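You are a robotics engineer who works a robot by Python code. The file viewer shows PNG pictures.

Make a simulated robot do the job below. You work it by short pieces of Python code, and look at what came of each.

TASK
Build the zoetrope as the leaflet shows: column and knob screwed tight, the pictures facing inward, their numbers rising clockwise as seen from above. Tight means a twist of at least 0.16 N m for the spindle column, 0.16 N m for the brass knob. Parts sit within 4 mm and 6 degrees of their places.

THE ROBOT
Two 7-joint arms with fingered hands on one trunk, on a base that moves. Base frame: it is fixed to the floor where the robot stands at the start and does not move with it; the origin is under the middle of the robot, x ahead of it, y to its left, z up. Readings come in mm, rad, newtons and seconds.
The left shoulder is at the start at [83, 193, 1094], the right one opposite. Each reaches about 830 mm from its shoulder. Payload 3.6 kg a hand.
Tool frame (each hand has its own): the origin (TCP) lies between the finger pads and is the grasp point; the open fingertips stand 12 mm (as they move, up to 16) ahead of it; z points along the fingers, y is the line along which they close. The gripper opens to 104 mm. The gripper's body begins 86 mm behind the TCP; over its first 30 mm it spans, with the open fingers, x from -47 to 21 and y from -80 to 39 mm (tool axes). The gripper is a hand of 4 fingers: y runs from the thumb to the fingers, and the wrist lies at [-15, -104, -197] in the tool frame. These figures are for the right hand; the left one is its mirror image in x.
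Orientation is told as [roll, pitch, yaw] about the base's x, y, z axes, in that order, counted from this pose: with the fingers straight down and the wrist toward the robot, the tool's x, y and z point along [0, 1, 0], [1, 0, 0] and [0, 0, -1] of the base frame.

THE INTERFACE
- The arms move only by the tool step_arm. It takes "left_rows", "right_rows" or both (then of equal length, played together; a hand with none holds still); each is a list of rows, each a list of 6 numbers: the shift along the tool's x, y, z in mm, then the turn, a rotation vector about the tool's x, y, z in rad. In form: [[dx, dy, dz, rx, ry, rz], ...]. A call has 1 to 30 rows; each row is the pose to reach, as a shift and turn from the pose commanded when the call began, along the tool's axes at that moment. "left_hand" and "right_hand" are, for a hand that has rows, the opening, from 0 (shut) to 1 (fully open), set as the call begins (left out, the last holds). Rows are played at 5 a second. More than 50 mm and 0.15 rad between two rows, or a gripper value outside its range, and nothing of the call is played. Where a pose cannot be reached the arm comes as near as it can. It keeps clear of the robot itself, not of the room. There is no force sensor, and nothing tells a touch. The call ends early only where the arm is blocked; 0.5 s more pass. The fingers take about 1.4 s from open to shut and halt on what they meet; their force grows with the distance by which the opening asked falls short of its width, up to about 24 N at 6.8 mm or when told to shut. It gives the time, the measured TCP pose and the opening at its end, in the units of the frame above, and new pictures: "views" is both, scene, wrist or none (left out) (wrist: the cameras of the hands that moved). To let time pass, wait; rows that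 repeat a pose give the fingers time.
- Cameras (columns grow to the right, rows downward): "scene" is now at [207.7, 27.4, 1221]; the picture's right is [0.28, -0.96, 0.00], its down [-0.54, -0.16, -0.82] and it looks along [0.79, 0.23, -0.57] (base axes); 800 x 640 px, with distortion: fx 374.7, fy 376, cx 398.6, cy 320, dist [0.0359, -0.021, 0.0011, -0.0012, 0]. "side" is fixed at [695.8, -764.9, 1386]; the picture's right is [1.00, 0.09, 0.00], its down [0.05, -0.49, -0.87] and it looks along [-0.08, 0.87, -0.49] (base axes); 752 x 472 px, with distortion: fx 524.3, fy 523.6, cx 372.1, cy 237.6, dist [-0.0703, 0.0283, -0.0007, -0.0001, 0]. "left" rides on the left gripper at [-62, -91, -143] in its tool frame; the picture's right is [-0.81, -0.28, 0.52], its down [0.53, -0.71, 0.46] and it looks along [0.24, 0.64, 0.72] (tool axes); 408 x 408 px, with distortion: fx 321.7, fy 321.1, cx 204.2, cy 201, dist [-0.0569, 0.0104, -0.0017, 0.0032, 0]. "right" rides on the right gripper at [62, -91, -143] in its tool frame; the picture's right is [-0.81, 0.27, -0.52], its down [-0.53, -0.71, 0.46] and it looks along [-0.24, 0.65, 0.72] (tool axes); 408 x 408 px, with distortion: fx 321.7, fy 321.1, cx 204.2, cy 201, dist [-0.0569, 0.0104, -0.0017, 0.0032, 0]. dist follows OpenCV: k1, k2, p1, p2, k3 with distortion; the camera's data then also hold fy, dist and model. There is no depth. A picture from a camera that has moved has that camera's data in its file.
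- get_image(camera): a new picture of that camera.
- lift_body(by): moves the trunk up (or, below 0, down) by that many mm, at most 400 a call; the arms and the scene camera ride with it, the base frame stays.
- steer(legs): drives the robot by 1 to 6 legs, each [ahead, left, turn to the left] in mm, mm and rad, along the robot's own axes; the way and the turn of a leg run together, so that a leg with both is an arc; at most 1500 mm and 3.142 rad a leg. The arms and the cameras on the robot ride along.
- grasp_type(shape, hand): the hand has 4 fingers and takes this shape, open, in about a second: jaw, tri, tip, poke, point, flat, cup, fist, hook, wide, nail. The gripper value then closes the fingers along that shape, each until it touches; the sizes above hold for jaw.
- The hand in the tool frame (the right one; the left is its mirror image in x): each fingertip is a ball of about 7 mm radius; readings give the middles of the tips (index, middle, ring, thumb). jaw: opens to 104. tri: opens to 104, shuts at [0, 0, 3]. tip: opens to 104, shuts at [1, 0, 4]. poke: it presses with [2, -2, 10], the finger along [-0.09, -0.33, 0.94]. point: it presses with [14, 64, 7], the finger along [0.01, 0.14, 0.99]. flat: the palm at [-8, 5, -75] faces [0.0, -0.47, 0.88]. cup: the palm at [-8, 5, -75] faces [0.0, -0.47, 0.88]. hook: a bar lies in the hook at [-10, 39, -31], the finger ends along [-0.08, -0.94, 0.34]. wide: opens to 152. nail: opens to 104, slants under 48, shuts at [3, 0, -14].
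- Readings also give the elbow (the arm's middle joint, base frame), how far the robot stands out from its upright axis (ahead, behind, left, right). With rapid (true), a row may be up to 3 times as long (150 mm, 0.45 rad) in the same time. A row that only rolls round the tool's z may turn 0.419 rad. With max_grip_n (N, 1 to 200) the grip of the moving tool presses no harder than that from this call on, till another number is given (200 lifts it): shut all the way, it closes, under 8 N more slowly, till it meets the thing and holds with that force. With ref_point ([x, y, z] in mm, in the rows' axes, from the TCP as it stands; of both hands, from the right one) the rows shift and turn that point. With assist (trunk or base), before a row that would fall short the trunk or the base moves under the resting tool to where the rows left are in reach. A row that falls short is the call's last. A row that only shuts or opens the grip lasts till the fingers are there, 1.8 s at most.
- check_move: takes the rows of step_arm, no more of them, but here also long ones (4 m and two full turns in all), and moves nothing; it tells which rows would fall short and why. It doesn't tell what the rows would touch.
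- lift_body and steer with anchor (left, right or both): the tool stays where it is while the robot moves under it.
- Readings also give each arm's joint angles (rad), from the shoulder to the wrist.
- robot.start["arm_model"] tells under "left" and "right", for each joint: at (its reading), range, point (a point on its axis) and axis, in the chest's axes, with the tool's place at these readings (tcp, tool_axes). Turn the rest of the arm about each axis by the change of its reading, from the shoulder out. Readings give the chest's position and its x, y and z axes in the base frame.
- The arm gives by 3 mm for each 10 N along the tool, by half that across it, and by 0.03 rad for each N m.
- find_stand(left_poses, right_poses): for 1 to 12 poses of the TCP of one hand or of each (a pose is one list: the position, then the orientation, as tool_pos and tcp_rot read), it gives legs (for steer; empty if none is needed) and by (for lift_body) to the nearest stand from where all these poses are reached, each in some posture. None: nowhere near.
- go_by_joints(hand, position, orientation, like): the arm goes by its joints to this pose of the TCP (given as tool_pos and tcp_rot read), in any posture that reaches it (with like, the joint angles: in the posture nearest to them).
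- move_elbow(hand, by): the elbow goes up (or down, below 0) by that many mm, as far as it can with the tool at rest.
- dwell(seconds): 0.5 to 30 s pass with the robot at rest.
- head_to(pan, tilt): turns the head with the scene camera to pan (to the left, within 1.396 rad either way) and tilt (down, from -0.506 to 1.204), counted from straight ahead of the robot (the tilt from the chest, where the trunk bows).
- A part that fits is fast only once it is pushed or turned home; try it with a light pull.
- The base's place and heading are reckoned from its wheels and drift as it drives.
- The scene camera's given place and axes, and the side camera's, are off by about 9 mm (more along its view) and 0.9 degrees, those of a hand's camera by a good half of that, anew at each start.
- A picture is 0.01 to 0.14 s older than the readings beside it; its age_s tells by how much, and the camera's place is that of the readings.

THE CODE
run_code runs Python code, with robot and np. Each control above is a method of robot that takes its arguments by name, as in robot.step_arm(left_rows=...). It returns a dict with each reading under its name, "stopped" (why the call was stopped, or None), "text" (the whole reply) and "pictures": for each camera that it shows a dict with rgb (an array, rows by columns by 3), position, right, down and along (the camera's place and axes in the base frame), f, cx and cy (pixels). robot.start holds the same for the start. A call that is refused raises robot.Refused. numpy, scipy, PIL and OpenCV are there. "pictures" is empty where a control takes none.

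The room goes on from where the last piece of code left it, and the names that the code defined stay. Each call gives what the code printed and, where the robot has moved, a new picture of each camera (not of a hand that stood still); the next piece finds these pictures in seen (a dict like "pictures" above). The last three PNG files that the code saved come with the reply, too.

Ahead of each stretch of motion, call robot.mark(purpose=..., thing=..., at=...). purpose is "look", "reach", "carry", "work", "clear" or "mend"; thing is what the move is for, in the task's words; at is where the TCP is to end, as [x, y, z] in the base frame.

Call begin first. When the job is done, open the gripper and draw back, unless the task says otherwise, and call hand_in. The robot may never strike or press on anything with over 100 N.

Request:
begin()

```text
The code runs in /workdir/runs/start0.
clock: 0.0
left_tool_pos: [495.1, 306.2, 1033.4]
left_tcp_rot: [-0.002, -0.001, -0.001]
left_width: 103.8
left_shape: jaw
left_fingertips: [[-6.7, 57.7, 3.0], [11.1, 59.1, 4.5], [28.9, 61.0, 0.0], [-0.1, -59.3, 2.4]]
left_joint angles: [1.553, 1.002, -0.276, 2.054, 1.127, -1.899, 0.585]
left_elbow: [239.5, 452.7, 1017.0]
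right_tool_pos: [541.6, -126.9, 1062.6]
right_tcp_rot: [-0.001, 0.0, 0.0]
right_width: 103.9
right_shape: jaw
right_fingertips: [[5.3, 57.5, 3.9], [-10.7, 59.1, 3.5], [-28.1, 58.9, 0.5], [-0.3, -59.0, 1.2]]
right_joint angles: [2.091, 0.651, -0.93, 1.911, -2.047, 1.88, -2.138]
right_elbow: [345.4, -365.8, 1095.5]
trunk travel left (down, up): [-325.0, 211.0]
robot x, y, heading: [-0.2, -1.5, 0.0]
stands out: [618.0, 279.0, 530.0, 438.0]
chest position: [65.8, -0.7, 1105.6]
chest axes: [[0.8388, 0.0, -0.5444], [0.0, 1.0, 0.0], [0.5444, 0.0, 0.8388]]
head pan, tilt: [0.281, 0.6]
at 0 s; pictures: scene, right, left, side
```

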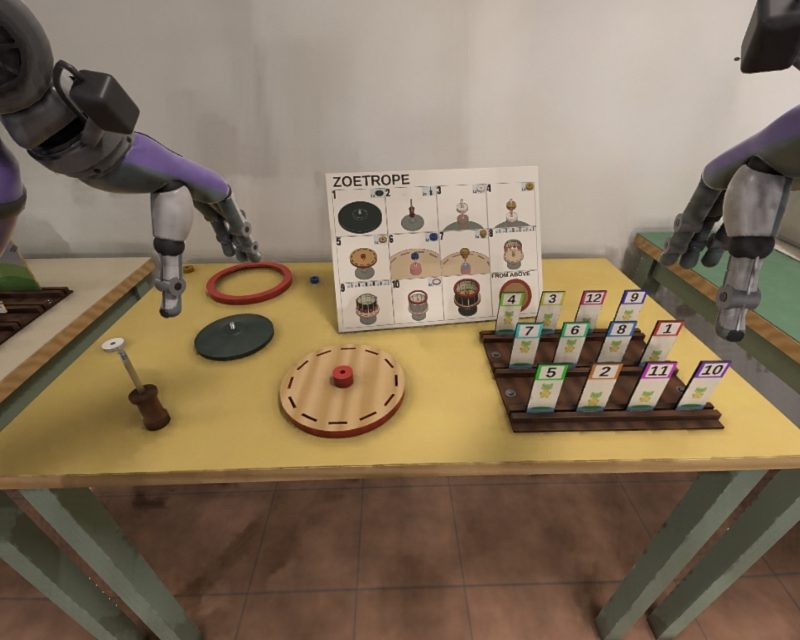

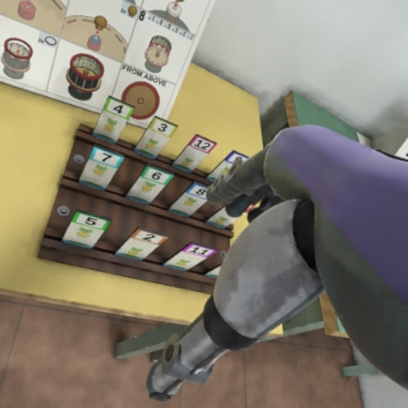

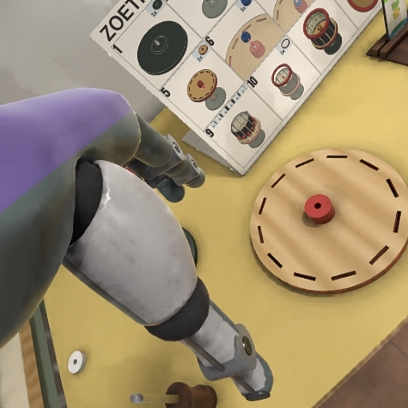

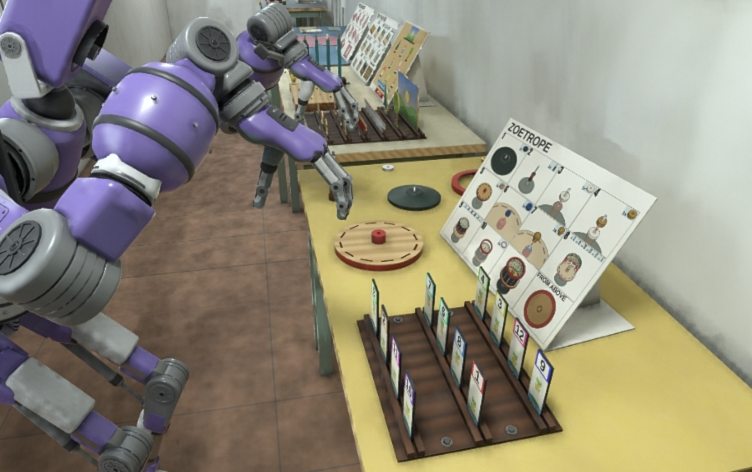

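```python
import numpy as np, cv2, os
from PIL import Image
print(os.getcwd(), robot.start.keys())
P=robot.start['pictures']
for k,v in P.items():
    print(k,{a:(b if a!='rgb' else b.shape) for a,b in v.items()})
def crop(p,box,s,name):
    rgb=p['rgb'] if isinstance(p,dict) else p
    im=Image.fromarray(rgb).crop(box); im=im.resize((int(im.width*s),int(im.height*s)),Image.LANCZOS); im.save(name)
crop(P['scene'],(320,160,550,340),5,'a.png')
crop(P['side'],(430,110,670,350),4,'b.png')
crop(P['scene'],(80,240,420,450),4,'c.png')
print(robot.start['arm_model'])
print(robot.start['text'])
```

```text
/workdir/runs/start0 dict_keys(['stopped', 'text', 'clock', 'left_tool_pos', 'left_tcp_rot', 'left_width', 'left_shape', 'left_fingertips', 'left_joint angles', 'left_elbow', 'right_tool_pos', 'right_tcp_rot', 'right_width', 'right_shape', 'right_fingertips', 'right_joint angles', 'right_elbow', 'trunk travel left (down, up)', 'robot x, y, heading', 'stands out', 'chest position', 'chest axes', 'head pan, tilt', 'pictures', 'arm_model'])
scene {'position': array([ 207.7,   27.4, 1221. ]), 'right': array([ 0.2773, -0.9608,  0.    ]), 'down': array([-0.5432, -0.1568, -0.8248]), 'along': array([ 0.7924,  0.2288, -0.5654]), 'f': 374.7, 'cx': 398.6, 'cy': 320.0, 'fy': 376.0, 'dist': array([ 0.0359, -0.021 ,  0.0011, -0.0012,  0.    ]), 'model': 'radial', 'age_s': 0.025, 'rgb': (640, 800, 3)}
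right {'position': array([ 448.9,  -65.1, 1208.2]), 'right': array([ 0.2731, -0.8104,  0.5184]), 'down': array([-0.713 , -0.5323, -0.4565]), 'along': array([ 0.6458, -0.245 , -0.7231]), 'f': 321.7, 'cx': 204.2, 'cy': 201.0, 'fy': 321.1, 'dist': array([-0.0569,  0.0104, -0.0017,  0.0032,  0.    ]), 'model': 'radial', 'age_s': 0.016, 'rgb': (408, 408, 3)}
left {'position': array([ 404.9,  242.7, 1177.3]), 'right': array([-0.2743, -0.8114, -0.5162]), 'down': array([-0.7134,  0.5316, -0.4565]), 'along': array([ 0.6448,  0.2431, -0.7246]), 'f': 321.7, 'cx': 204.2, 'cy': 201.0, 'fy': 321.1, 'dist': array([-0.0569,  0.0104, -0.0017,  0.0032,  0.    ]), 'model': 'radial', 'age_s': 0.032, 'rgb': (408, 408, 3)}
side {'position': array([ 695.8, -764.9, 1386. ]), 'right': array([0.9957, 0.0929, 0.    ]), 'down': array([ 0.0458, -0.4912, -0.8698]), 'along': array([-0.0808,  0.8661, -0.4934]), 'f': 524.3, 'cx': 372.1, 'cy': 237.6, 'fy': 523.6, 'dist': array([-0.0703,  0.0283, -0.0007, -0.0001,  0.    ]), 'model': 'radial', 'age_s': 0.097, 'rgb': (472, 752, 3)}
{'left': {'at': [1.55299, 1.00199, -0.27629, 2.05478, 1.12731, -1.89839, 0.58416], 'range': [[-1.15192, 2.96706], [-0.40143, 2.56563], [-2.56563, 2.56563], [0.03491, 2.51327], [-2.86234, 2.86234], [-2.00713, 2.00713], [-3.00197, 3.00197]], 'point': [[20.0, 124.6, 0.0], [20.0, 192.6, 0.0], [70.4, 271.5, -0.9], [195.2, 451.2, 24.9], [209.5, 422.8, 116.2], [203.3, 320.6, 283.1], [255.0, 320.6, 264.3]], 'axis': [[0.0, -1.0, 0.0], [0.0178, 0.0, 0.9998], [-0.5386, -0.8425, 0.0096], [0.8056, -0.5183, -0.2872], [0.032, 0.5221, -0.8523], [-0.1888, -0.8342, -0.5181], [-0.9396, 0.0, 0.3423]], 'slides': [False, False, False, False, False, False, False], 'tcp': [398.3, 305.6, 174.5], 'tool_axes': [[0.0, 1.0, -0.0001], [0.8388, 0.0001, 0.5444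], [0.5444, -0.0001, -0.8388]]}, 'right': {'at': [2.0909, 0.65188, -0.93078, 1.91096, -2.0471, 1.88059, -2.13768], 'range': [[-1.15192, 2.96706], [-0.40143, 2.56563], [-2.56563, 2.56563], [0.03491, 2.51327], [-2.86234, 2.86234], [-2.00713, 2.00713], [-3.00197, 3.00197]], 'point': [[20.0, -124.6, 0.0], [20.0, -192.6, 0.0], [84.6, -249.4, 37.0], [238.9, -363.3, 145.4], [248.8, -299.7, 217.6], [226.8, -142.4, 332.1], [278.5, -142.4, 313.3]], 'axis': [[0.0, -1.0, 0.0], [0.497, 0.0, -0.8677], [0.6898, -0.6067, 0.3951], [-0.713, -0.4747, 0.516], [-0.1119, 0.8035, 0.5847], [-0.2882, 0.5368, -0.7929], [0.9399, 0.0, -0.3415]], 'slides': [False, False, False, False, False, False, False], 'tcp': [421.9, -127.4, 223.6], 'tool_axes': [[-0.0001, 1.0, -0.0002], [0.8384, 0.0002, 0.5451], [0.5451, -0.0001, -0.8384]]}}
clock: 0.0
left_tool_pos: [495.1, 306.2, 1033.4]
left_tcp_rot: [-0.002, -0.001, -0.001]
left_width: 103.8
left_shape: jaw
left_fingertips: [[-6.7, 57.7, 3.0], [11.1, 59.1, 4.5], [28.9, 61.0, 0.0], [-0.1, -59.3, 2.4]]
left_joint angles: [1.553, 1.002, -0.276, 2.054, 1.127, -1.899, 0.585]
left_elbow: [239.5, 452.7, 1017.0]
right_tool_pos: [541.6, -126.9, 1062.6]
right_tcp_rot: [-0.001, 0.0, 0.0]
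right_width: 103.9
right_shape: jaw
right_fingertips: [[5.3, 57.5, 3.9], [-10.7, 59.1, 3.5], [-28.1, 58.9, 0.5], [-0.3, -59.0, 1.2]]
right_joint angles: [2.091, 0.651, -0.93, 1.911, -2.047, 1.88, -2.138]
right_elbow: [345.4, -365.8, 1095.5]
trunk travel left (down, up): [-325.0, 211.0]
robot x, y, heading: [-0.2, -1.5, 0.0]
stands out: [618.0, 279.0, 530.0, 438.0]
chest position: [65.8, -0.7, 1105.6]
chest axes: [[0.8388, 0.0, -0.5444], [0.0, 1.0, 0.0], [0.5444, 0.0, 0.8388]]
head pan, tilt: [0.281, 0.6]
at 0 s; pictures: a.png, b.png, c.png
```

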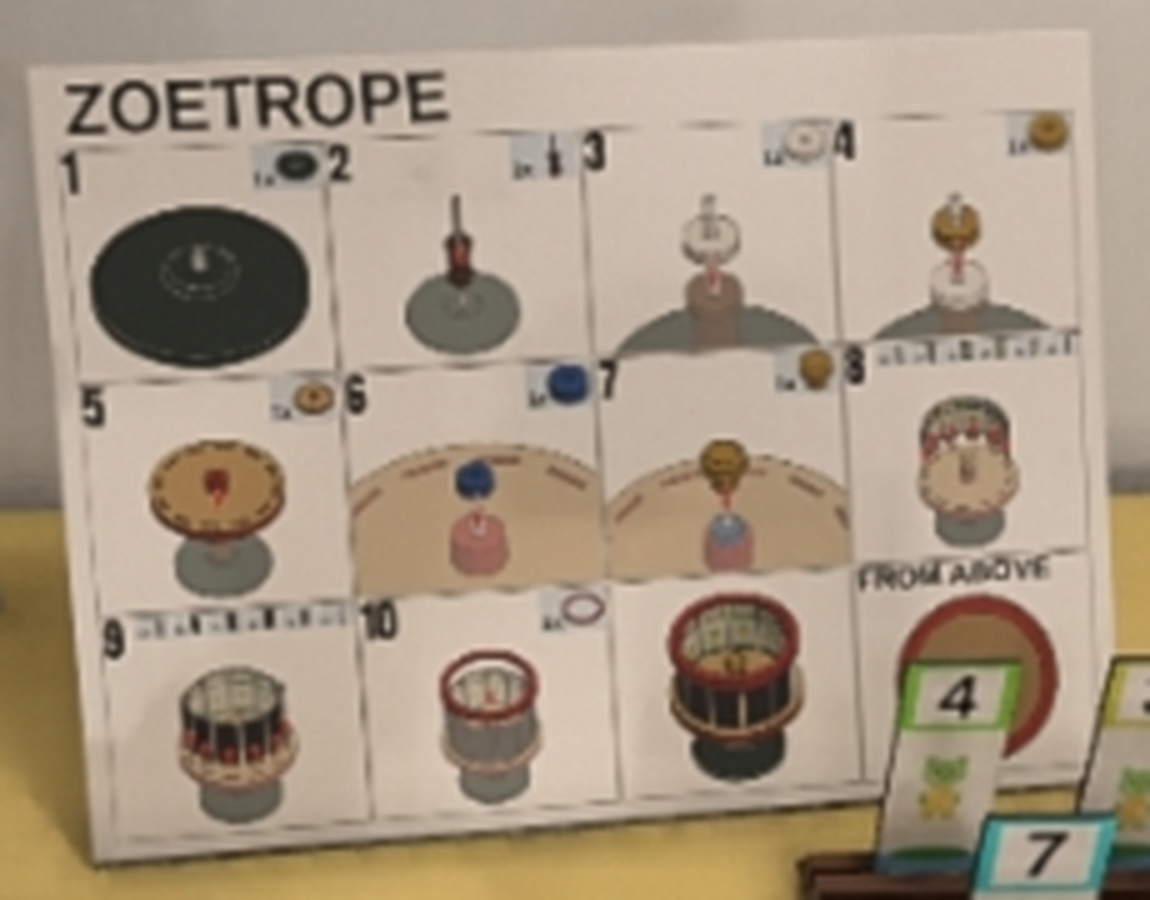

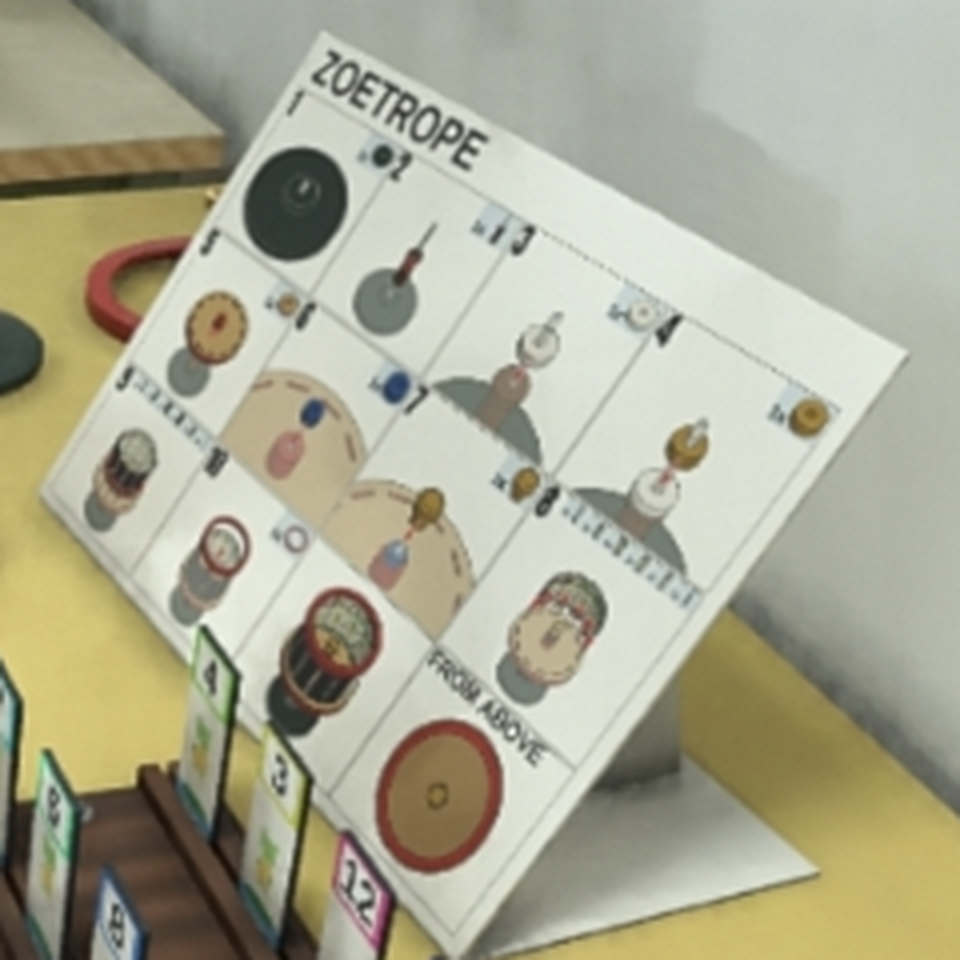

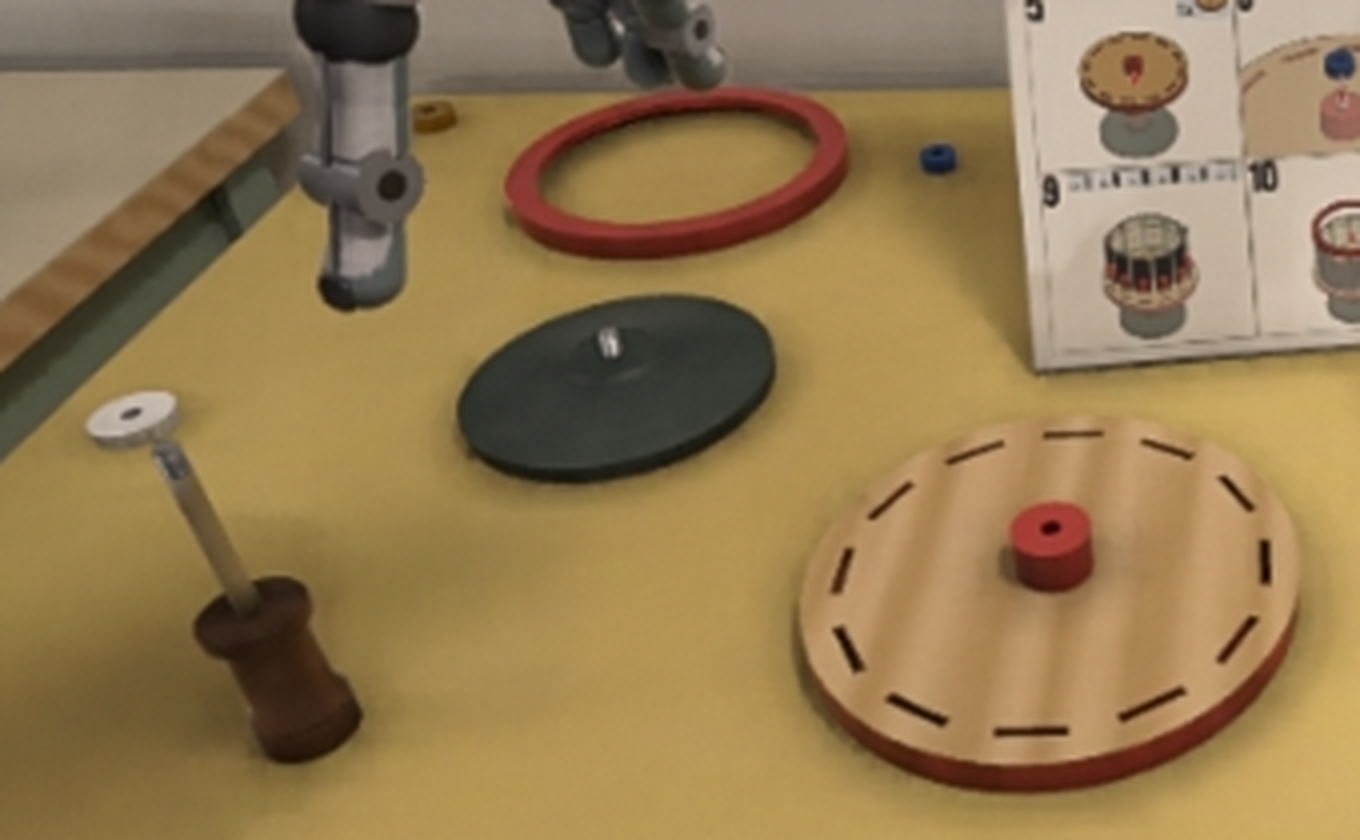

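```python
from scipy.spatial.transform import Rotation as Rot
from scipy.optimize import least_squares
np.set_printoptions(precision=3,suppress=True,linewidth=160)
def getimg(cam,n=1):
    acc=None
    for i in range(n):
        r=robot.get_image(camera=cam)
        p=r['pictures'][cam] if 'pictures' in r else r
        acc=p['rgb'].astype(float) if acc is None else acc+p['rgb']
    p=dict(p); p['rgb']=(acc/n).round().astype(np.uint8); return p
def Kmat(p): return np.array([[p['f'],0,p['cx']],[0,p['fy'],p['cy']],[0,0,1.]])
def Rc(p): return np.array([p['right'],p['down'],p['along']])
def ray(p,u,v):
    x=cv2.undistortPointsIter(np.array([[[u,v]]],float),Kmat(p),np.array(p['dist'],float),None,None,(3,50,1e-9))[0,0]
    d=Rc(p).T@np.array([x[0],x[1],1.]); return d/np.linalg.norm(d)
def onz(p,u,v,z):
    d=ray(p,u,v); o=np.array(p['position']); return o+d*(z-o[2])/d[2]
def proj(p,X):
    X=np.atleast_2d(np.array(X,float)); c=(X-np.array(p['position']))@Rc(p).T
    x=c[:,0]/c[:,2]; y=c[:,1]/c[:,2]; k1,k2,p1,p2,k3=p['dist']; r2=x*x+y*y
    f=1+k1*r2+k2*r2**2+k3*r2**3
    xd=x*f+2*p1*x*y+p2*(r2+2*x*x); yd=y*f+p1*(r2+2*y*y)+2*p2*x*y
    return np.stack([xd*p['f']+p['cx'],yd*p['fy']+p['cy']],1)
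def tri(obs):
    A=np.zeros((3,3));b=np.zeros(3)
    for p,u,v in obs:
        d=ray(p,u,v);M=np.eye(3)-np.outer(d,d);A+=M;b+=M@np.array(p['position'])
    X=np.linalg.solve(A,b)
    return X,[np.round(proj(p,X)[0]-[u,v],1) for p,u,v in obs]
S0={c:getimg(c,6) for c in ['scene','side','left','right']}
print(robot.get_image(camera='scene').keys())
crop(S0['side'],(290,130,500,290),6,'a.png')
crop(S0['left'],(0,0,408,408),3,'b.png')
crop(S0['right'],(0,0,300,300),4,'c.png')
```

```text
dict_keys(['stopped', 'text', 'taken', 'pictures'])
at 0 s; pictures: a.png, b.png, c.png
```

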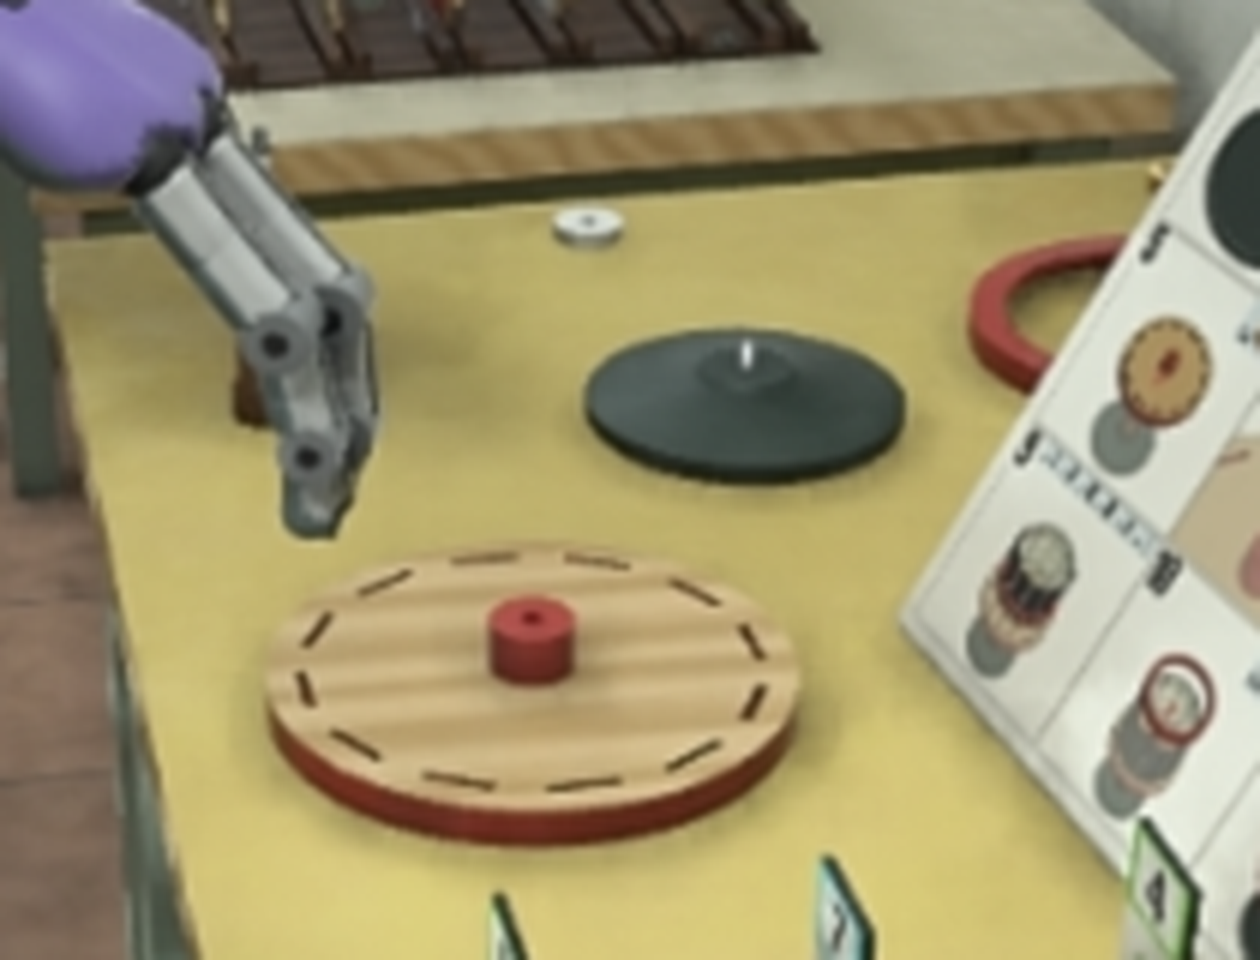

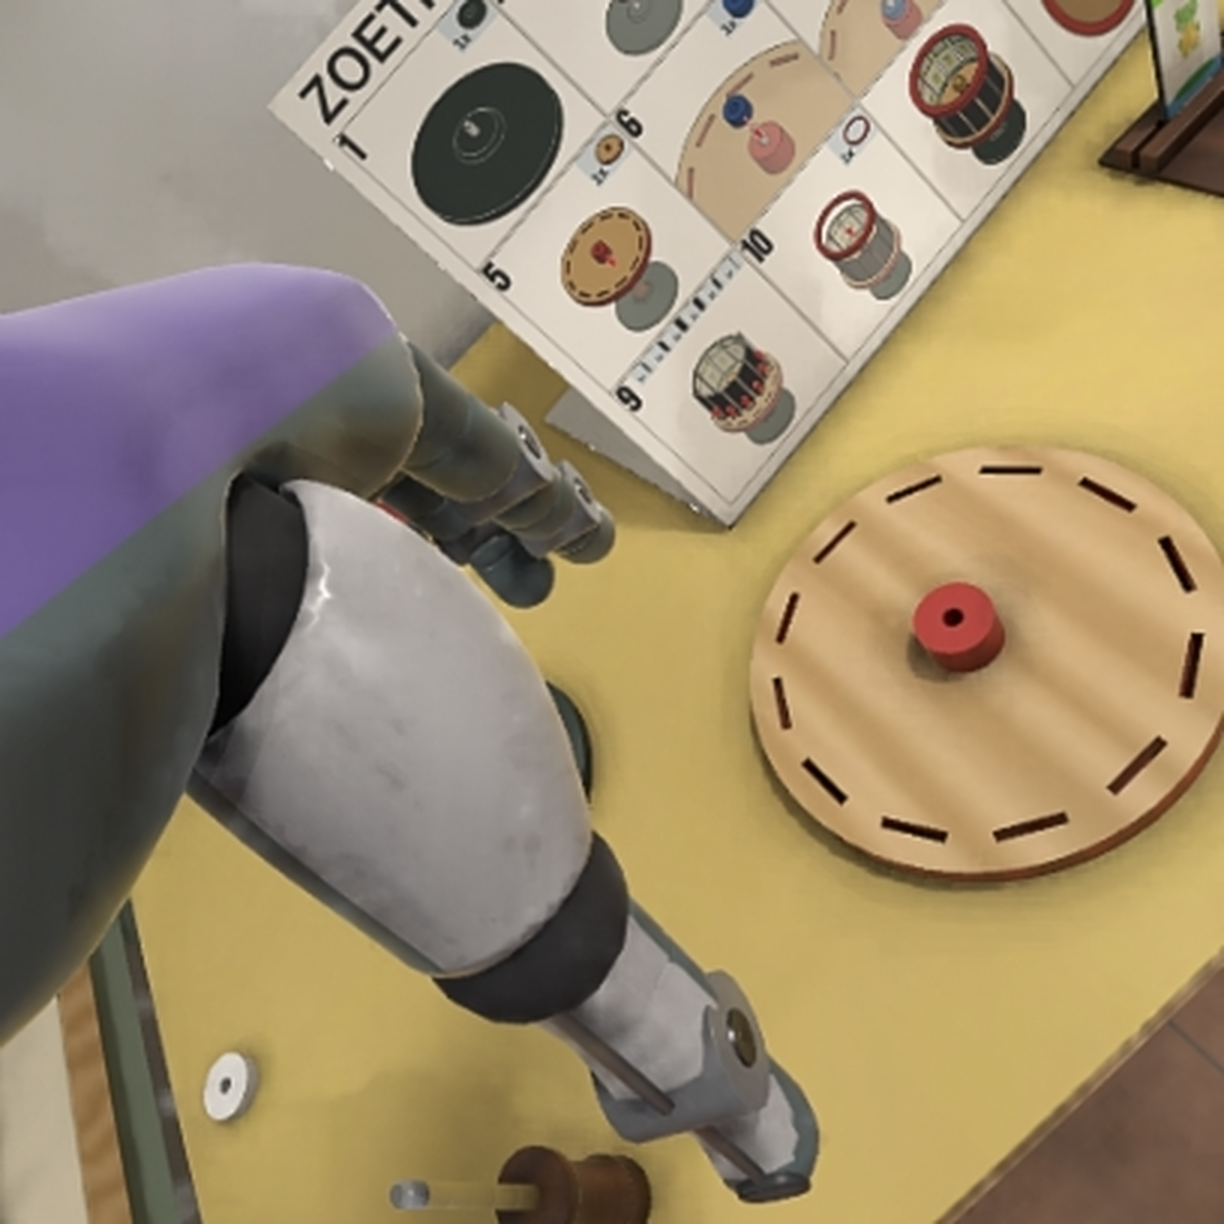

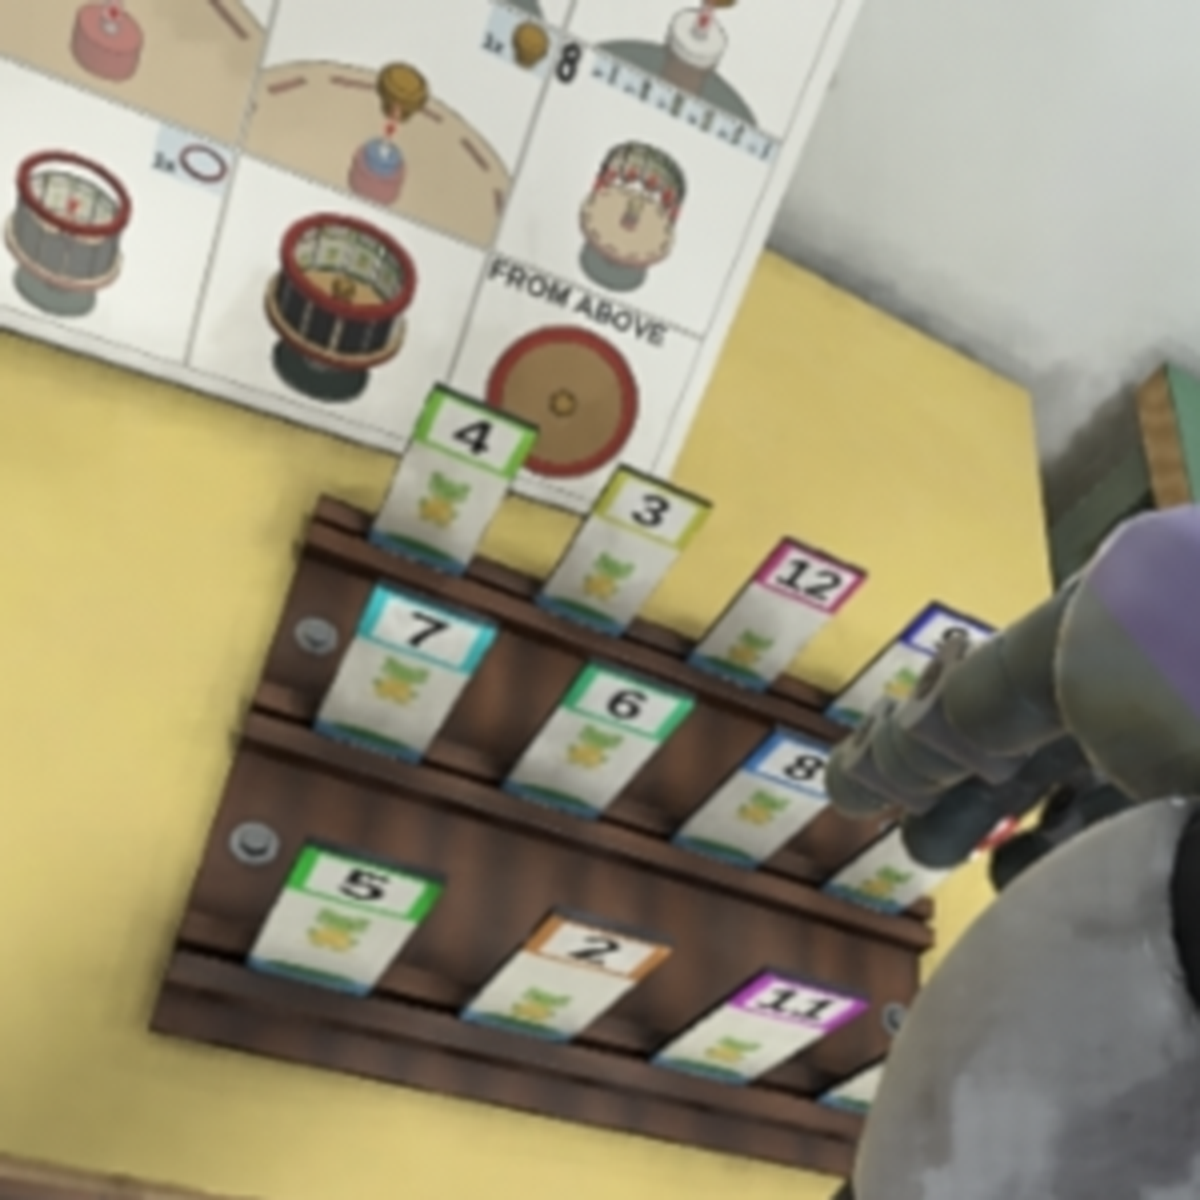

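```python
def px(x0,y0,s,x,y): return (x0+x/s-0.5,y0+y/s-0.5)
sc,sd,lf,rt=[S0[c] for c in ['scene','side','left','right']]
A=lambda x,y:(sc,*px(80,240,4,x,y)); B=lambda x,y:(sd,*px(290,130,6,x,y)); L=lambda x,y:(lf,*px(0,0,3,x,y))
print('hub',tri([A(1050,527),B(533,617),L(953,617)]))
print('hub sl',tri([A(1050,527),L(953,617)]))
print('hub ss',tri([A(1050,527),B(533,617)]))
print('white',tri([A(131,413),B(588,221),L(226,1085)]))
print('stud top',tri([A(607,331),B(746,341)]))
print('leaflet corner',tri([A(1036,372),B(900,625),L(731,527)]))
print('col top',tri([A(166,450),L(402,1193)]))
for z in (760,780,800):
    print(z,[onz(sc,u,v,z) for u,v in [(188,269),(314,279),(249,283),(114,345),(157,421),(400,463),(700,456)]])
```

```text
hub (array([611.457, 233.158, 826.176]), [array([ 2.1, -4. ]), array([-2.2,  2. ]), array([-2.8,  2.3])])
hub sl (array([607.751, 231.441, 825.906]), [array([ 2.2, -2.1]), array([0. , 3.9])])
hub ss (array([612.824, 239.328, 822.392]), [array([-1. , -3.4]), array([-1.4,  2.2])])
white (array([602.938, 687.767, 794.946]), [array([ 2.9, -4.6]), array([-1.1,  2.8]), array([-3.1,  3.7])])
stud top (array([685.168, 495.956, 820.539]), [array([-1.2, -3.5]), array([-1.1,  2.5])])
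leaflet corner (array([748.056, 300.776, 791.466]), [array([ 2.4, -3.3]), array([-2.1,  2.2]), array([-2.8,  2.3])])
col top (array([481.169, 479.154, 904.762]), [array([ 4.3, -0.1]), array([-2.9,  4.4])])
760 [array([929.416, 822.708, 760.   ]), array([972.524, 475.378, 760.   ]), array([907.546, 622.207, 760.   ]), array([617.333, 725.064, 760.   ]), array([485.887, 496.727, 760.   ]), array([516.76 , 114.522, 760.   ]), array([ 647.433, -289.274,  760.   ])]
780 [array([898.105, 788.204, 780.   ]), array([939.343, 455.943, 780.   ]), array([877.184, 596.402, 780.   ]), array([599.562, 694.797, 780.   ]), array([473.818, 476.366, 780.   ]), array([503.352, 110.742, 780.   ]), array([ 628.355, -275.535,  780.   ])]
800 [array([866.794, 753.701, 800.   ]), array([906.162, 436.508, 800.   ]), array([846.821, 570.597, 800.   ]), array([581.79 , 664.529, 800.   ]), array([461.749, 456.005, 800.   ]), array([489.943, 106.963, 800.   ]), array([ 609.278, -261.797,  800.   ])]
at 0 s; pictures: none, as the robot has not moved
```

```python
AM=robot.start['arm_model']
R0=np.array([[0,1,0],[1,0,0],[0,0,-1.]]).T
def rpy2R(r): return Rot.from_euler('xyz',r).as_matrix()@R0
def R2rpy(R): return Rot.from_matrix(R@R0.T).as_euler('xyz')
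def rod(a,t):
    K=np.array([[0,-a[2],a[1]],[a[2],0,-a[0]],[-a[1],a[0],0]]); return np.eye(3)+np.sin(t)*K+(1-np.cos(t))*K@K
AMn={h:dict(at=np.array(m['at']),pt=np.array(m['point']),ax=np.array(m['axis'])/np.linalg.norm(m['axis'],axis=1)[:,None],tcp=np.array(m['tcp']),R=np.array(m['tool_axes']).T,rng=np.array(m['range'])) for h,m in AM.items()}
def fk(h,q,full=False):
    m=AMn[h];R=np.eye(3);t=np.zeros(3);pts=[];axs=[]
    for i in range(7):
        pts.append(R@m['pt'][i]+t);axs.append(R@m['ax'][i])
        Ri=rod(m['ax'][i],q[i]-m['at'][i]);ti=m['pt'][i]-Ri@m['pt'][i]
        t=R@ti+t;R=R@Ri
    if full: return R@m['tcp']+t,R@m['R'],np.array(pts),np.array(axs)
    return R@m['tcp']+t,R@m['R']
st=robot.start
Cp=np.array(st['chest position']);CR=np.array(st['chest axes']).T
for h in('left','right'):
    p,R,pts,ax=fk(h,st[h+'_joint angles'],True);print(Cp+CR@p,R2rpy(CR@R));print(Cp+pts@CR.T)
z=790
E=[onz(sc,u,v,z) for u,v in [(20,475),(400,463),(780,454),(160,263),(320,262),(612,258),(80,363)]]
print(np.array(E))
print(proj(sd,[onz(sc,188,269,794)]))
crop(S0['scene'],(470,270,750,440),4.5,'a.png')
crop(S0['side'],(345,255,575,470),4.5,'b.png')
crop(S0['scene'],(130,230,330,330),6,'c.png')
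```

```text
[ 494.927  305.166 1035.149] [-0.001  0.     0.002]
[[  82.576  123.9   1094.712]
 [  82.576  191.9   1094.712]
 [ 124.361  270.801 1066.52 ]
 [ 243.084  450.506 1020.228]
 [ 304.81   422.181 1089.031]
 [ 390.555  320.111 1232.444]
 [ 423.665  320.14  1188.512]]
[ 541.41  -127.577 1063.809] [ 0.001 -0.002  0.002]
[[  82.576 -125.3   1094.712]
 [  82.576 -193.3   1094.712]
 [ 156.956 -250.034 1090.584]
 [ 345.487 -363.78  1097.541]
 [ 393.009 -300.174 1152.783]
 [ 436.687 -142.907 1260.931]
 [ 469.855 -142.819 1217.044]]
[[ 350.447  563.953  790.   ]
 [ 496.648  108.853  790.   ]
 [ 651.925 -372.87   790.   ]
 [ 890.723  863.105  790.   ]
 [1011.868  473.618  790.   ]
 [1247.86  -261.782  790.   ]
 [ 535.566  691.865  790.   ]]
[[476.963 163.397]]
at 0 s; pictures: a.png, b.png, c.png
```

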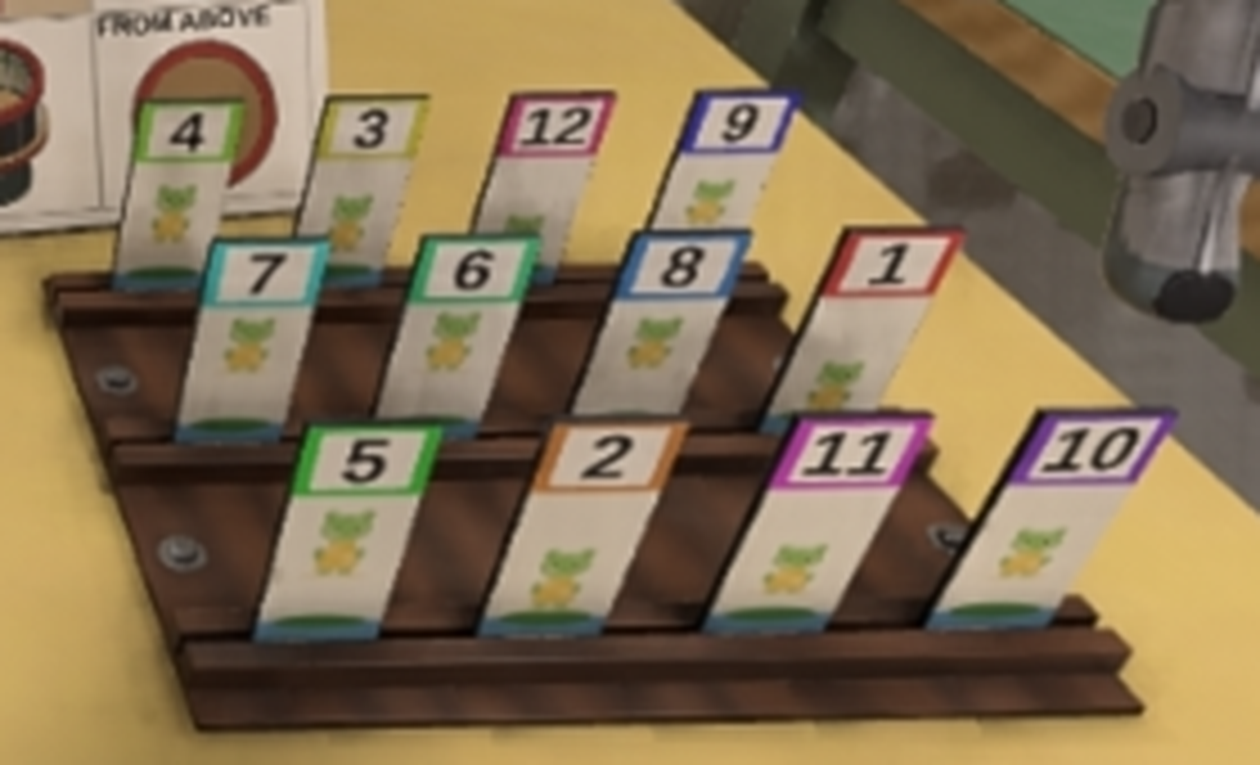

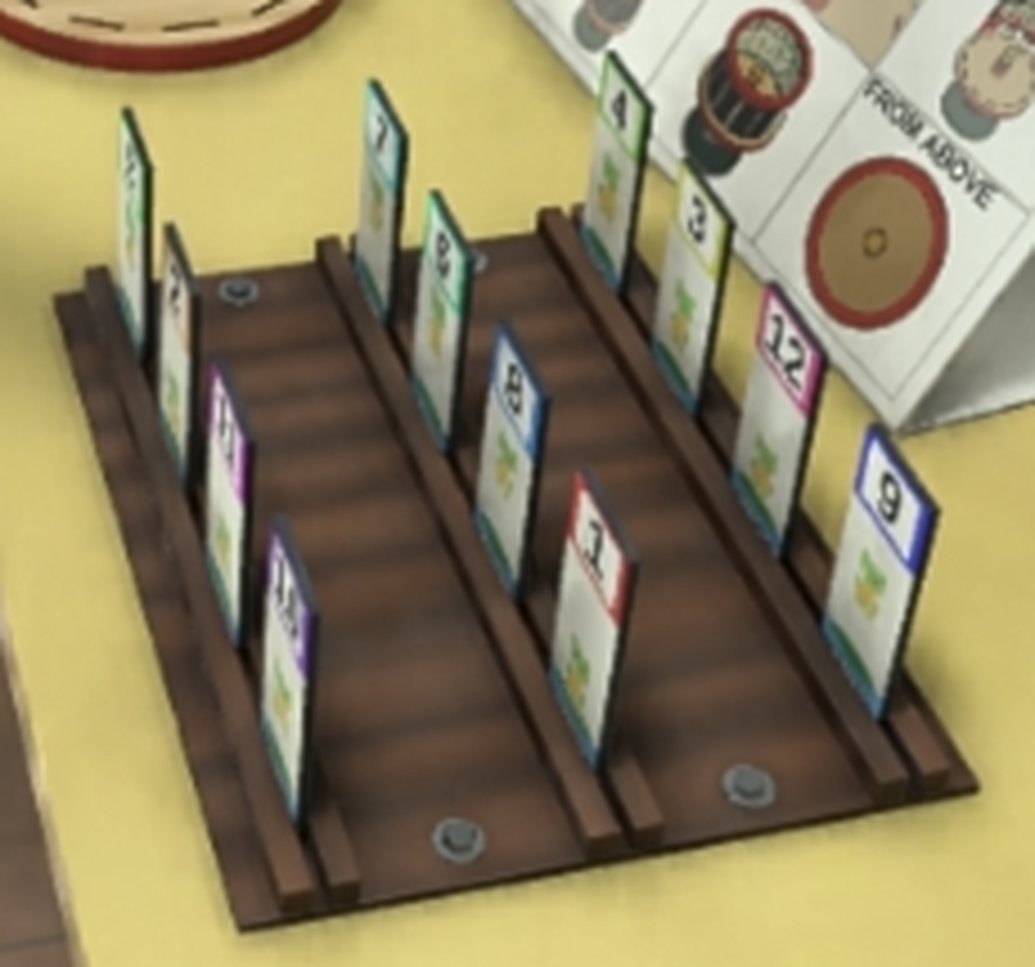

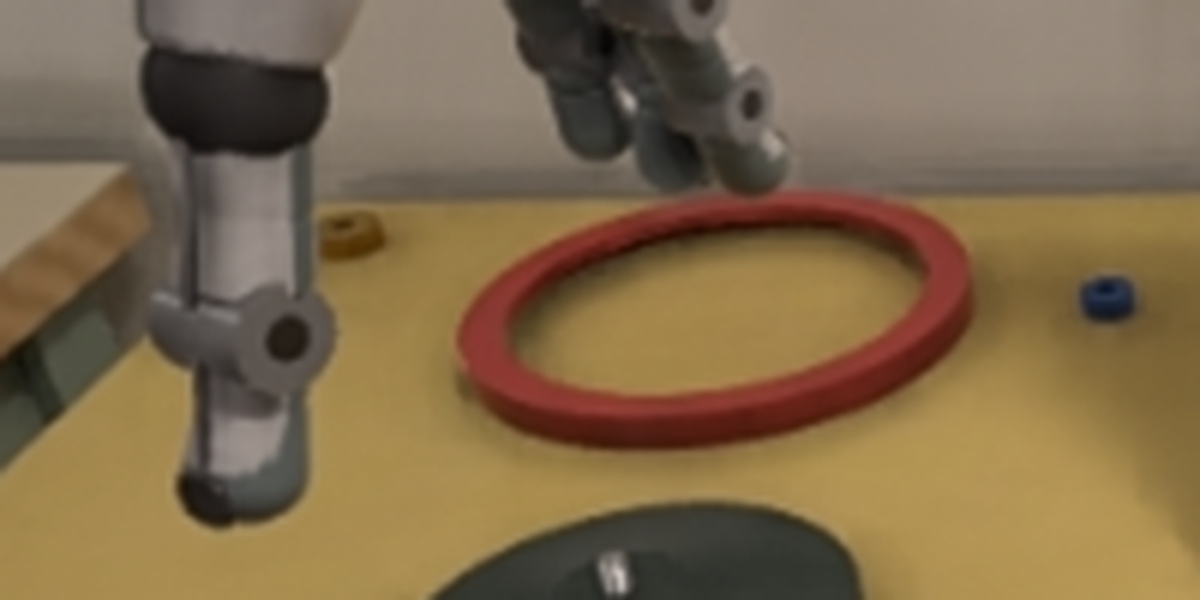

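```python
def ik(h,p,R,q0,it=60,margin=0.05):
    m=AMn[h];q=np.array(q0,float);lo=m['rng'][:,0]+margin;hi=m['rng'][:,1]-margin;mid=(lo+hi)/2;w=(hi-lo)/2
    for k in range(it):
        pp,RR,pts,ax=fk(h,q,True)
        e=np.r_[(p-pp)/300,Rot.from_matrix(R@RR.T).as_rotvec()]
        J=np.vstack([np.cross(ax,pp-pts).T/300,ax.T])
        if np.linalg.norm(e)<1e-4 and k>8: break
        Ji=J.T@np.linalg.inv(J@J.T+1e-4*np.eye(6))
        g=-((q-mid)/w)**7*0.3
        dq=Ji@e+(np.eye(7)-Ji@J)@g*(k<it-15)
        n=np.abs(dq).max(); dq*=min(1,0.3/max(n,1e-9))
        q=np.clip(q+dq,lo,hi)
    pp,RR=fk(h,q)
    return q,np.linalg.norm(p-pp)+300*np.linalg.norm(Rot.from_matrix(R@RR.T).as_rotvec())
def yawrange(h,P,dz=0,y0=0,pitch=0):
    p=CR.T@(np.array(P)-Cp-[0,0,dz]);out=[]
    f=lambda y:CR.T@Rot.from_euler('z',y).as_matrix()@rpy2R([0,pitch,0])
    q0,e=ik(h,p,f(y0),st[h+'_joint angles'])
    if e>1: return None
    for s in(-1,1):
        q=q0.copy();y=y0
        while abs(y)<4:
            q2,e=ik(h,p,f(y+s*0.15),q,40)
            if e>1: break
            q=q2;y+=s*0.15
        out.append(round(y,2))
    return out
import time;t=time.time()
for dz in (0,120):
  for z in (850,970):
    for x in (450,550,650):
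        print(dz,z,x,[(y,yawrange('right',[x,y,z],dz)) for y in(-400,-150,50,250)])
print(time.time()-t)
for u,v in [(185,375),(135,460),(30,370)]:
    d=ray(sd,u,v);o=sd['position'];print(o+d*(-80-o[1])/d[1])
```

```text
0 850 450 [(-400, [-4.05, 0.15]), (-150, [-4.05, 0.9]), (50, [-4.05, 1.2]), (250, None)]
0 850 550 [(-400, [-2.7, 0.15]), (-150, [-4.05, 0.75]), (50, [-1.65, 1.05]), (250, None)]
0 850 650 [(-400, [-1.95, 0]), (-150, [-1.8, 0.45]), (50, [-0.9, 0.75]), (250, None)]
0 970 450 [(-400, [-1.2, 0.15]), (-150, [-4.05, 0.75]), (50, [-2.1, 1.2]), (250, None)]
0 970 550 [(-400, [-2.1, 0]), (-150, [-2.1, 0.6]), (50, [-1.5, 0.9]), (250, None)]
0 970 650 [(-400, [-1.8, 0]), (-150, [-1.65, 0.45]), (50, [-0.9, 0.75]), (250, None)]
120 850 450 [(-400, [-4.05, 0.15]), (-150, [-4.05, 1.05]), (50, [-4.05, 1.35]), (250, None)]
120 850 550 [(-400, [-2.7, 0.15]), (-150, [-4.05, 0.75]), (50, [-1.5, 1.05]), (250, None)]
120 850 650 [(-400, [-1.65, 0]), (-150, [-1.5, 0.45]), (50, [-0.75, 0.75]), (250, None)]
120 970 450 [(-400, [-4.05, 0.15]), (-150, [-4.05, 0.9]), (50, [-4.05, 1.2]), (250, None)]
120 970 550 [(-400, [-2.7, 0.15]), (-150, [-4.05, 0.75]), (50, [-1.65, 1.05]), (250, None)]
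120 970 650 [(-400, [-1.95, 0]), (-150, [-1.8, 0.45]), (50, [-0.9, 0.75]), (250, None)]
6.554869651794434
[277.408 -80.    678.595]
[108.453 -80.    405.071]
[-52.379 -80.    655.772]
at 0 s; pictures: none, as the robot has not moved
```

```python
def sweep(h,P,dz=0,y0=0,q0=None,verbose=False):
    p=CR.T@(np.array(P)-Cp-[0,0,dz]);out=[]
    f=lambda y:CR.T@rpy2R([0,0,y])
    q0,e=ik(h,p,f(y0),st[h+'_joint angles'] if q0 is None else q0,100)
    if e>1: return None
    for s in(-1,1):
        q=q0.copy();y=y0
        while abs(y)<4:
            q2,e=ik(h,p,f(y+s*0.15),q,40)
            if e>1: break
            q=q2;y+=s*0.15
        out.append(round(y,2))
        if verbose: print(h,P,round(y,2),q)
    return out
qr=np.array(st['right_joint angles']);qrf=qr.copy();qrf[4]+=np.pi;qrf[5]*=-1;qrf[6]+=np.pi
for P in ([480,-150,850],[480,50,970],[480,-400,870]):
    sweep('right',P,0,0,qr,True);sweep('right',P,0,0,qrf,True)
for P in ([480,150,850],[480,-50,970],[480,400,870]):
    sweep('left',P,0,0,None,True)
for h in ('left','right'):
  for s in (1,-1):
    print(robot.check_move(**{h+'_rows':[[0,-40,150,0,0,s*0.3*i] for i in range(1,13)]})['text'])
```

```text
right [480, -150, 850] -4.05 [ 2.115  0.782 -1.675  1.513 -0.934  1.427  1.55 ]
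right [480, -150, 850] 0.75 [ 2.084  1.127 -1.664  2.152 -1.902  0.847 -2.763]
right [480, -150, 850] -1.65 [ 2.46   0.378 -2.12   1.793  1.659 -1.734  2.952]
right [480, -150, 850] 3.9 [ 2.309  0.394 -1.969  1.483  1.927 -1.879 -2.872]
right [480, 50, 970] -1.8 [ 2.627 -0.239 -2.037  1.114 -1.     1.955 -0.203]
right [480, 50, 970] 1.05 [ 2.258  0.526 -1.467  1.915 -1.663  1.084 -2.742]
right [480, 50, 970] -1.8 [ 2.668 -0.261 -2.104  1.114  2.206 -1.914  2.908]
right [480, 50, 970] 3.0 [ 2.303 -0.005 -1.599  0.922  2.311 -1.923 -1.94 ]
right [480, -400, 870] -4.05 [ 2.259  1.014 -1.883  1.033 -0.897  1.817  0.93 ]
right [480, -400, 870] 0.15 [ 1.409  1.614 -0.946  1.971 -1.765  0.83  -2.847]
right [480, -400, 870] -2.4 [ 2.452  0.91  -2.127  1.486  1.632 -1.908  2.888]
right [480, -400, 870] 2.55 [ 2.228  0.944 -1.837  1.005  2.114 -1.946 -2.458]
left [480, 150, 850] -3.9 [ 2.309  0.398 -1.969  1.485  1.926 -1.879 -2.874]
left [480, 150, 850] 1.65 [ 2.456  0.384 -2.116  1.795  1.654 -1.739  2.951]
left [480, -50, 970] -3.0 [ 2.304 -0.    -1.6    0.928  2.312 -1.922 -1.939]
left [480, -50, 970] 1.8 [ 2.67  -0.256 -2.105  1.12   2.207 -1.912  2.909]
left [480, 400, 870] -2.55 [ 2.229  0.943 -1.838  0.999  2.113 -1.948 -2.463]
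left [480, 400, 870] 2.4 [ 2.45   0.912 -2.125  1.484  1.629 -1.909  2.884]
every row is in reach
left fingertips at the last pose, as now bent (base frame): [[406.0, 337.0, 881.0], [397.0, 322.0, 880.0], [389.0, 307.0, 884.0], [508.0, 279.0, 882.0]]
left hand would fall short: row 8, 9, 10, 11, 12 (row 8: joint 3, 7 at its end (1 is at the shoulder); short by 2.0 mm and 0.105 rad; another posture of the arm reaches the last pose; with assist the robot looks for a place from which the rows are in reach)
left fingertips at the last pose, as now bent (base frame): [[400.0, 285.0, 881.0], [407.0, 270.0, 880.0], [414.0, 254.0, 884.0], [508.0, 332.0, 882.0]]
every row is in reach
right fingertips at the last pose, as now bent (base frame): [[447.0, -107.0, 910.0], [454.0, -91.0, 909.0], [461.0, -76.0, 913.0], [555.0, -153.0, 911.0]]
right hand would fall short: row 4, 5, 6, 7, 8, 9, 10, 11, 12 (row 4: joint 7 at its end (1 is at the shoulder); short by 0.0 mm and 0.314 rad; another posture of the arm reaches the last pose; with assist the robot looks for a place from which the rows are in reach)
right fingertips at the last pose, as now bent (base frame): [[452.0, -158.0, 910.0], [444.0, -144.0, 909.0], [436.0, -128.0, 913.0], [555.0, -101.0, 911.0]]
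at 0 s; pictures: scene, side
```

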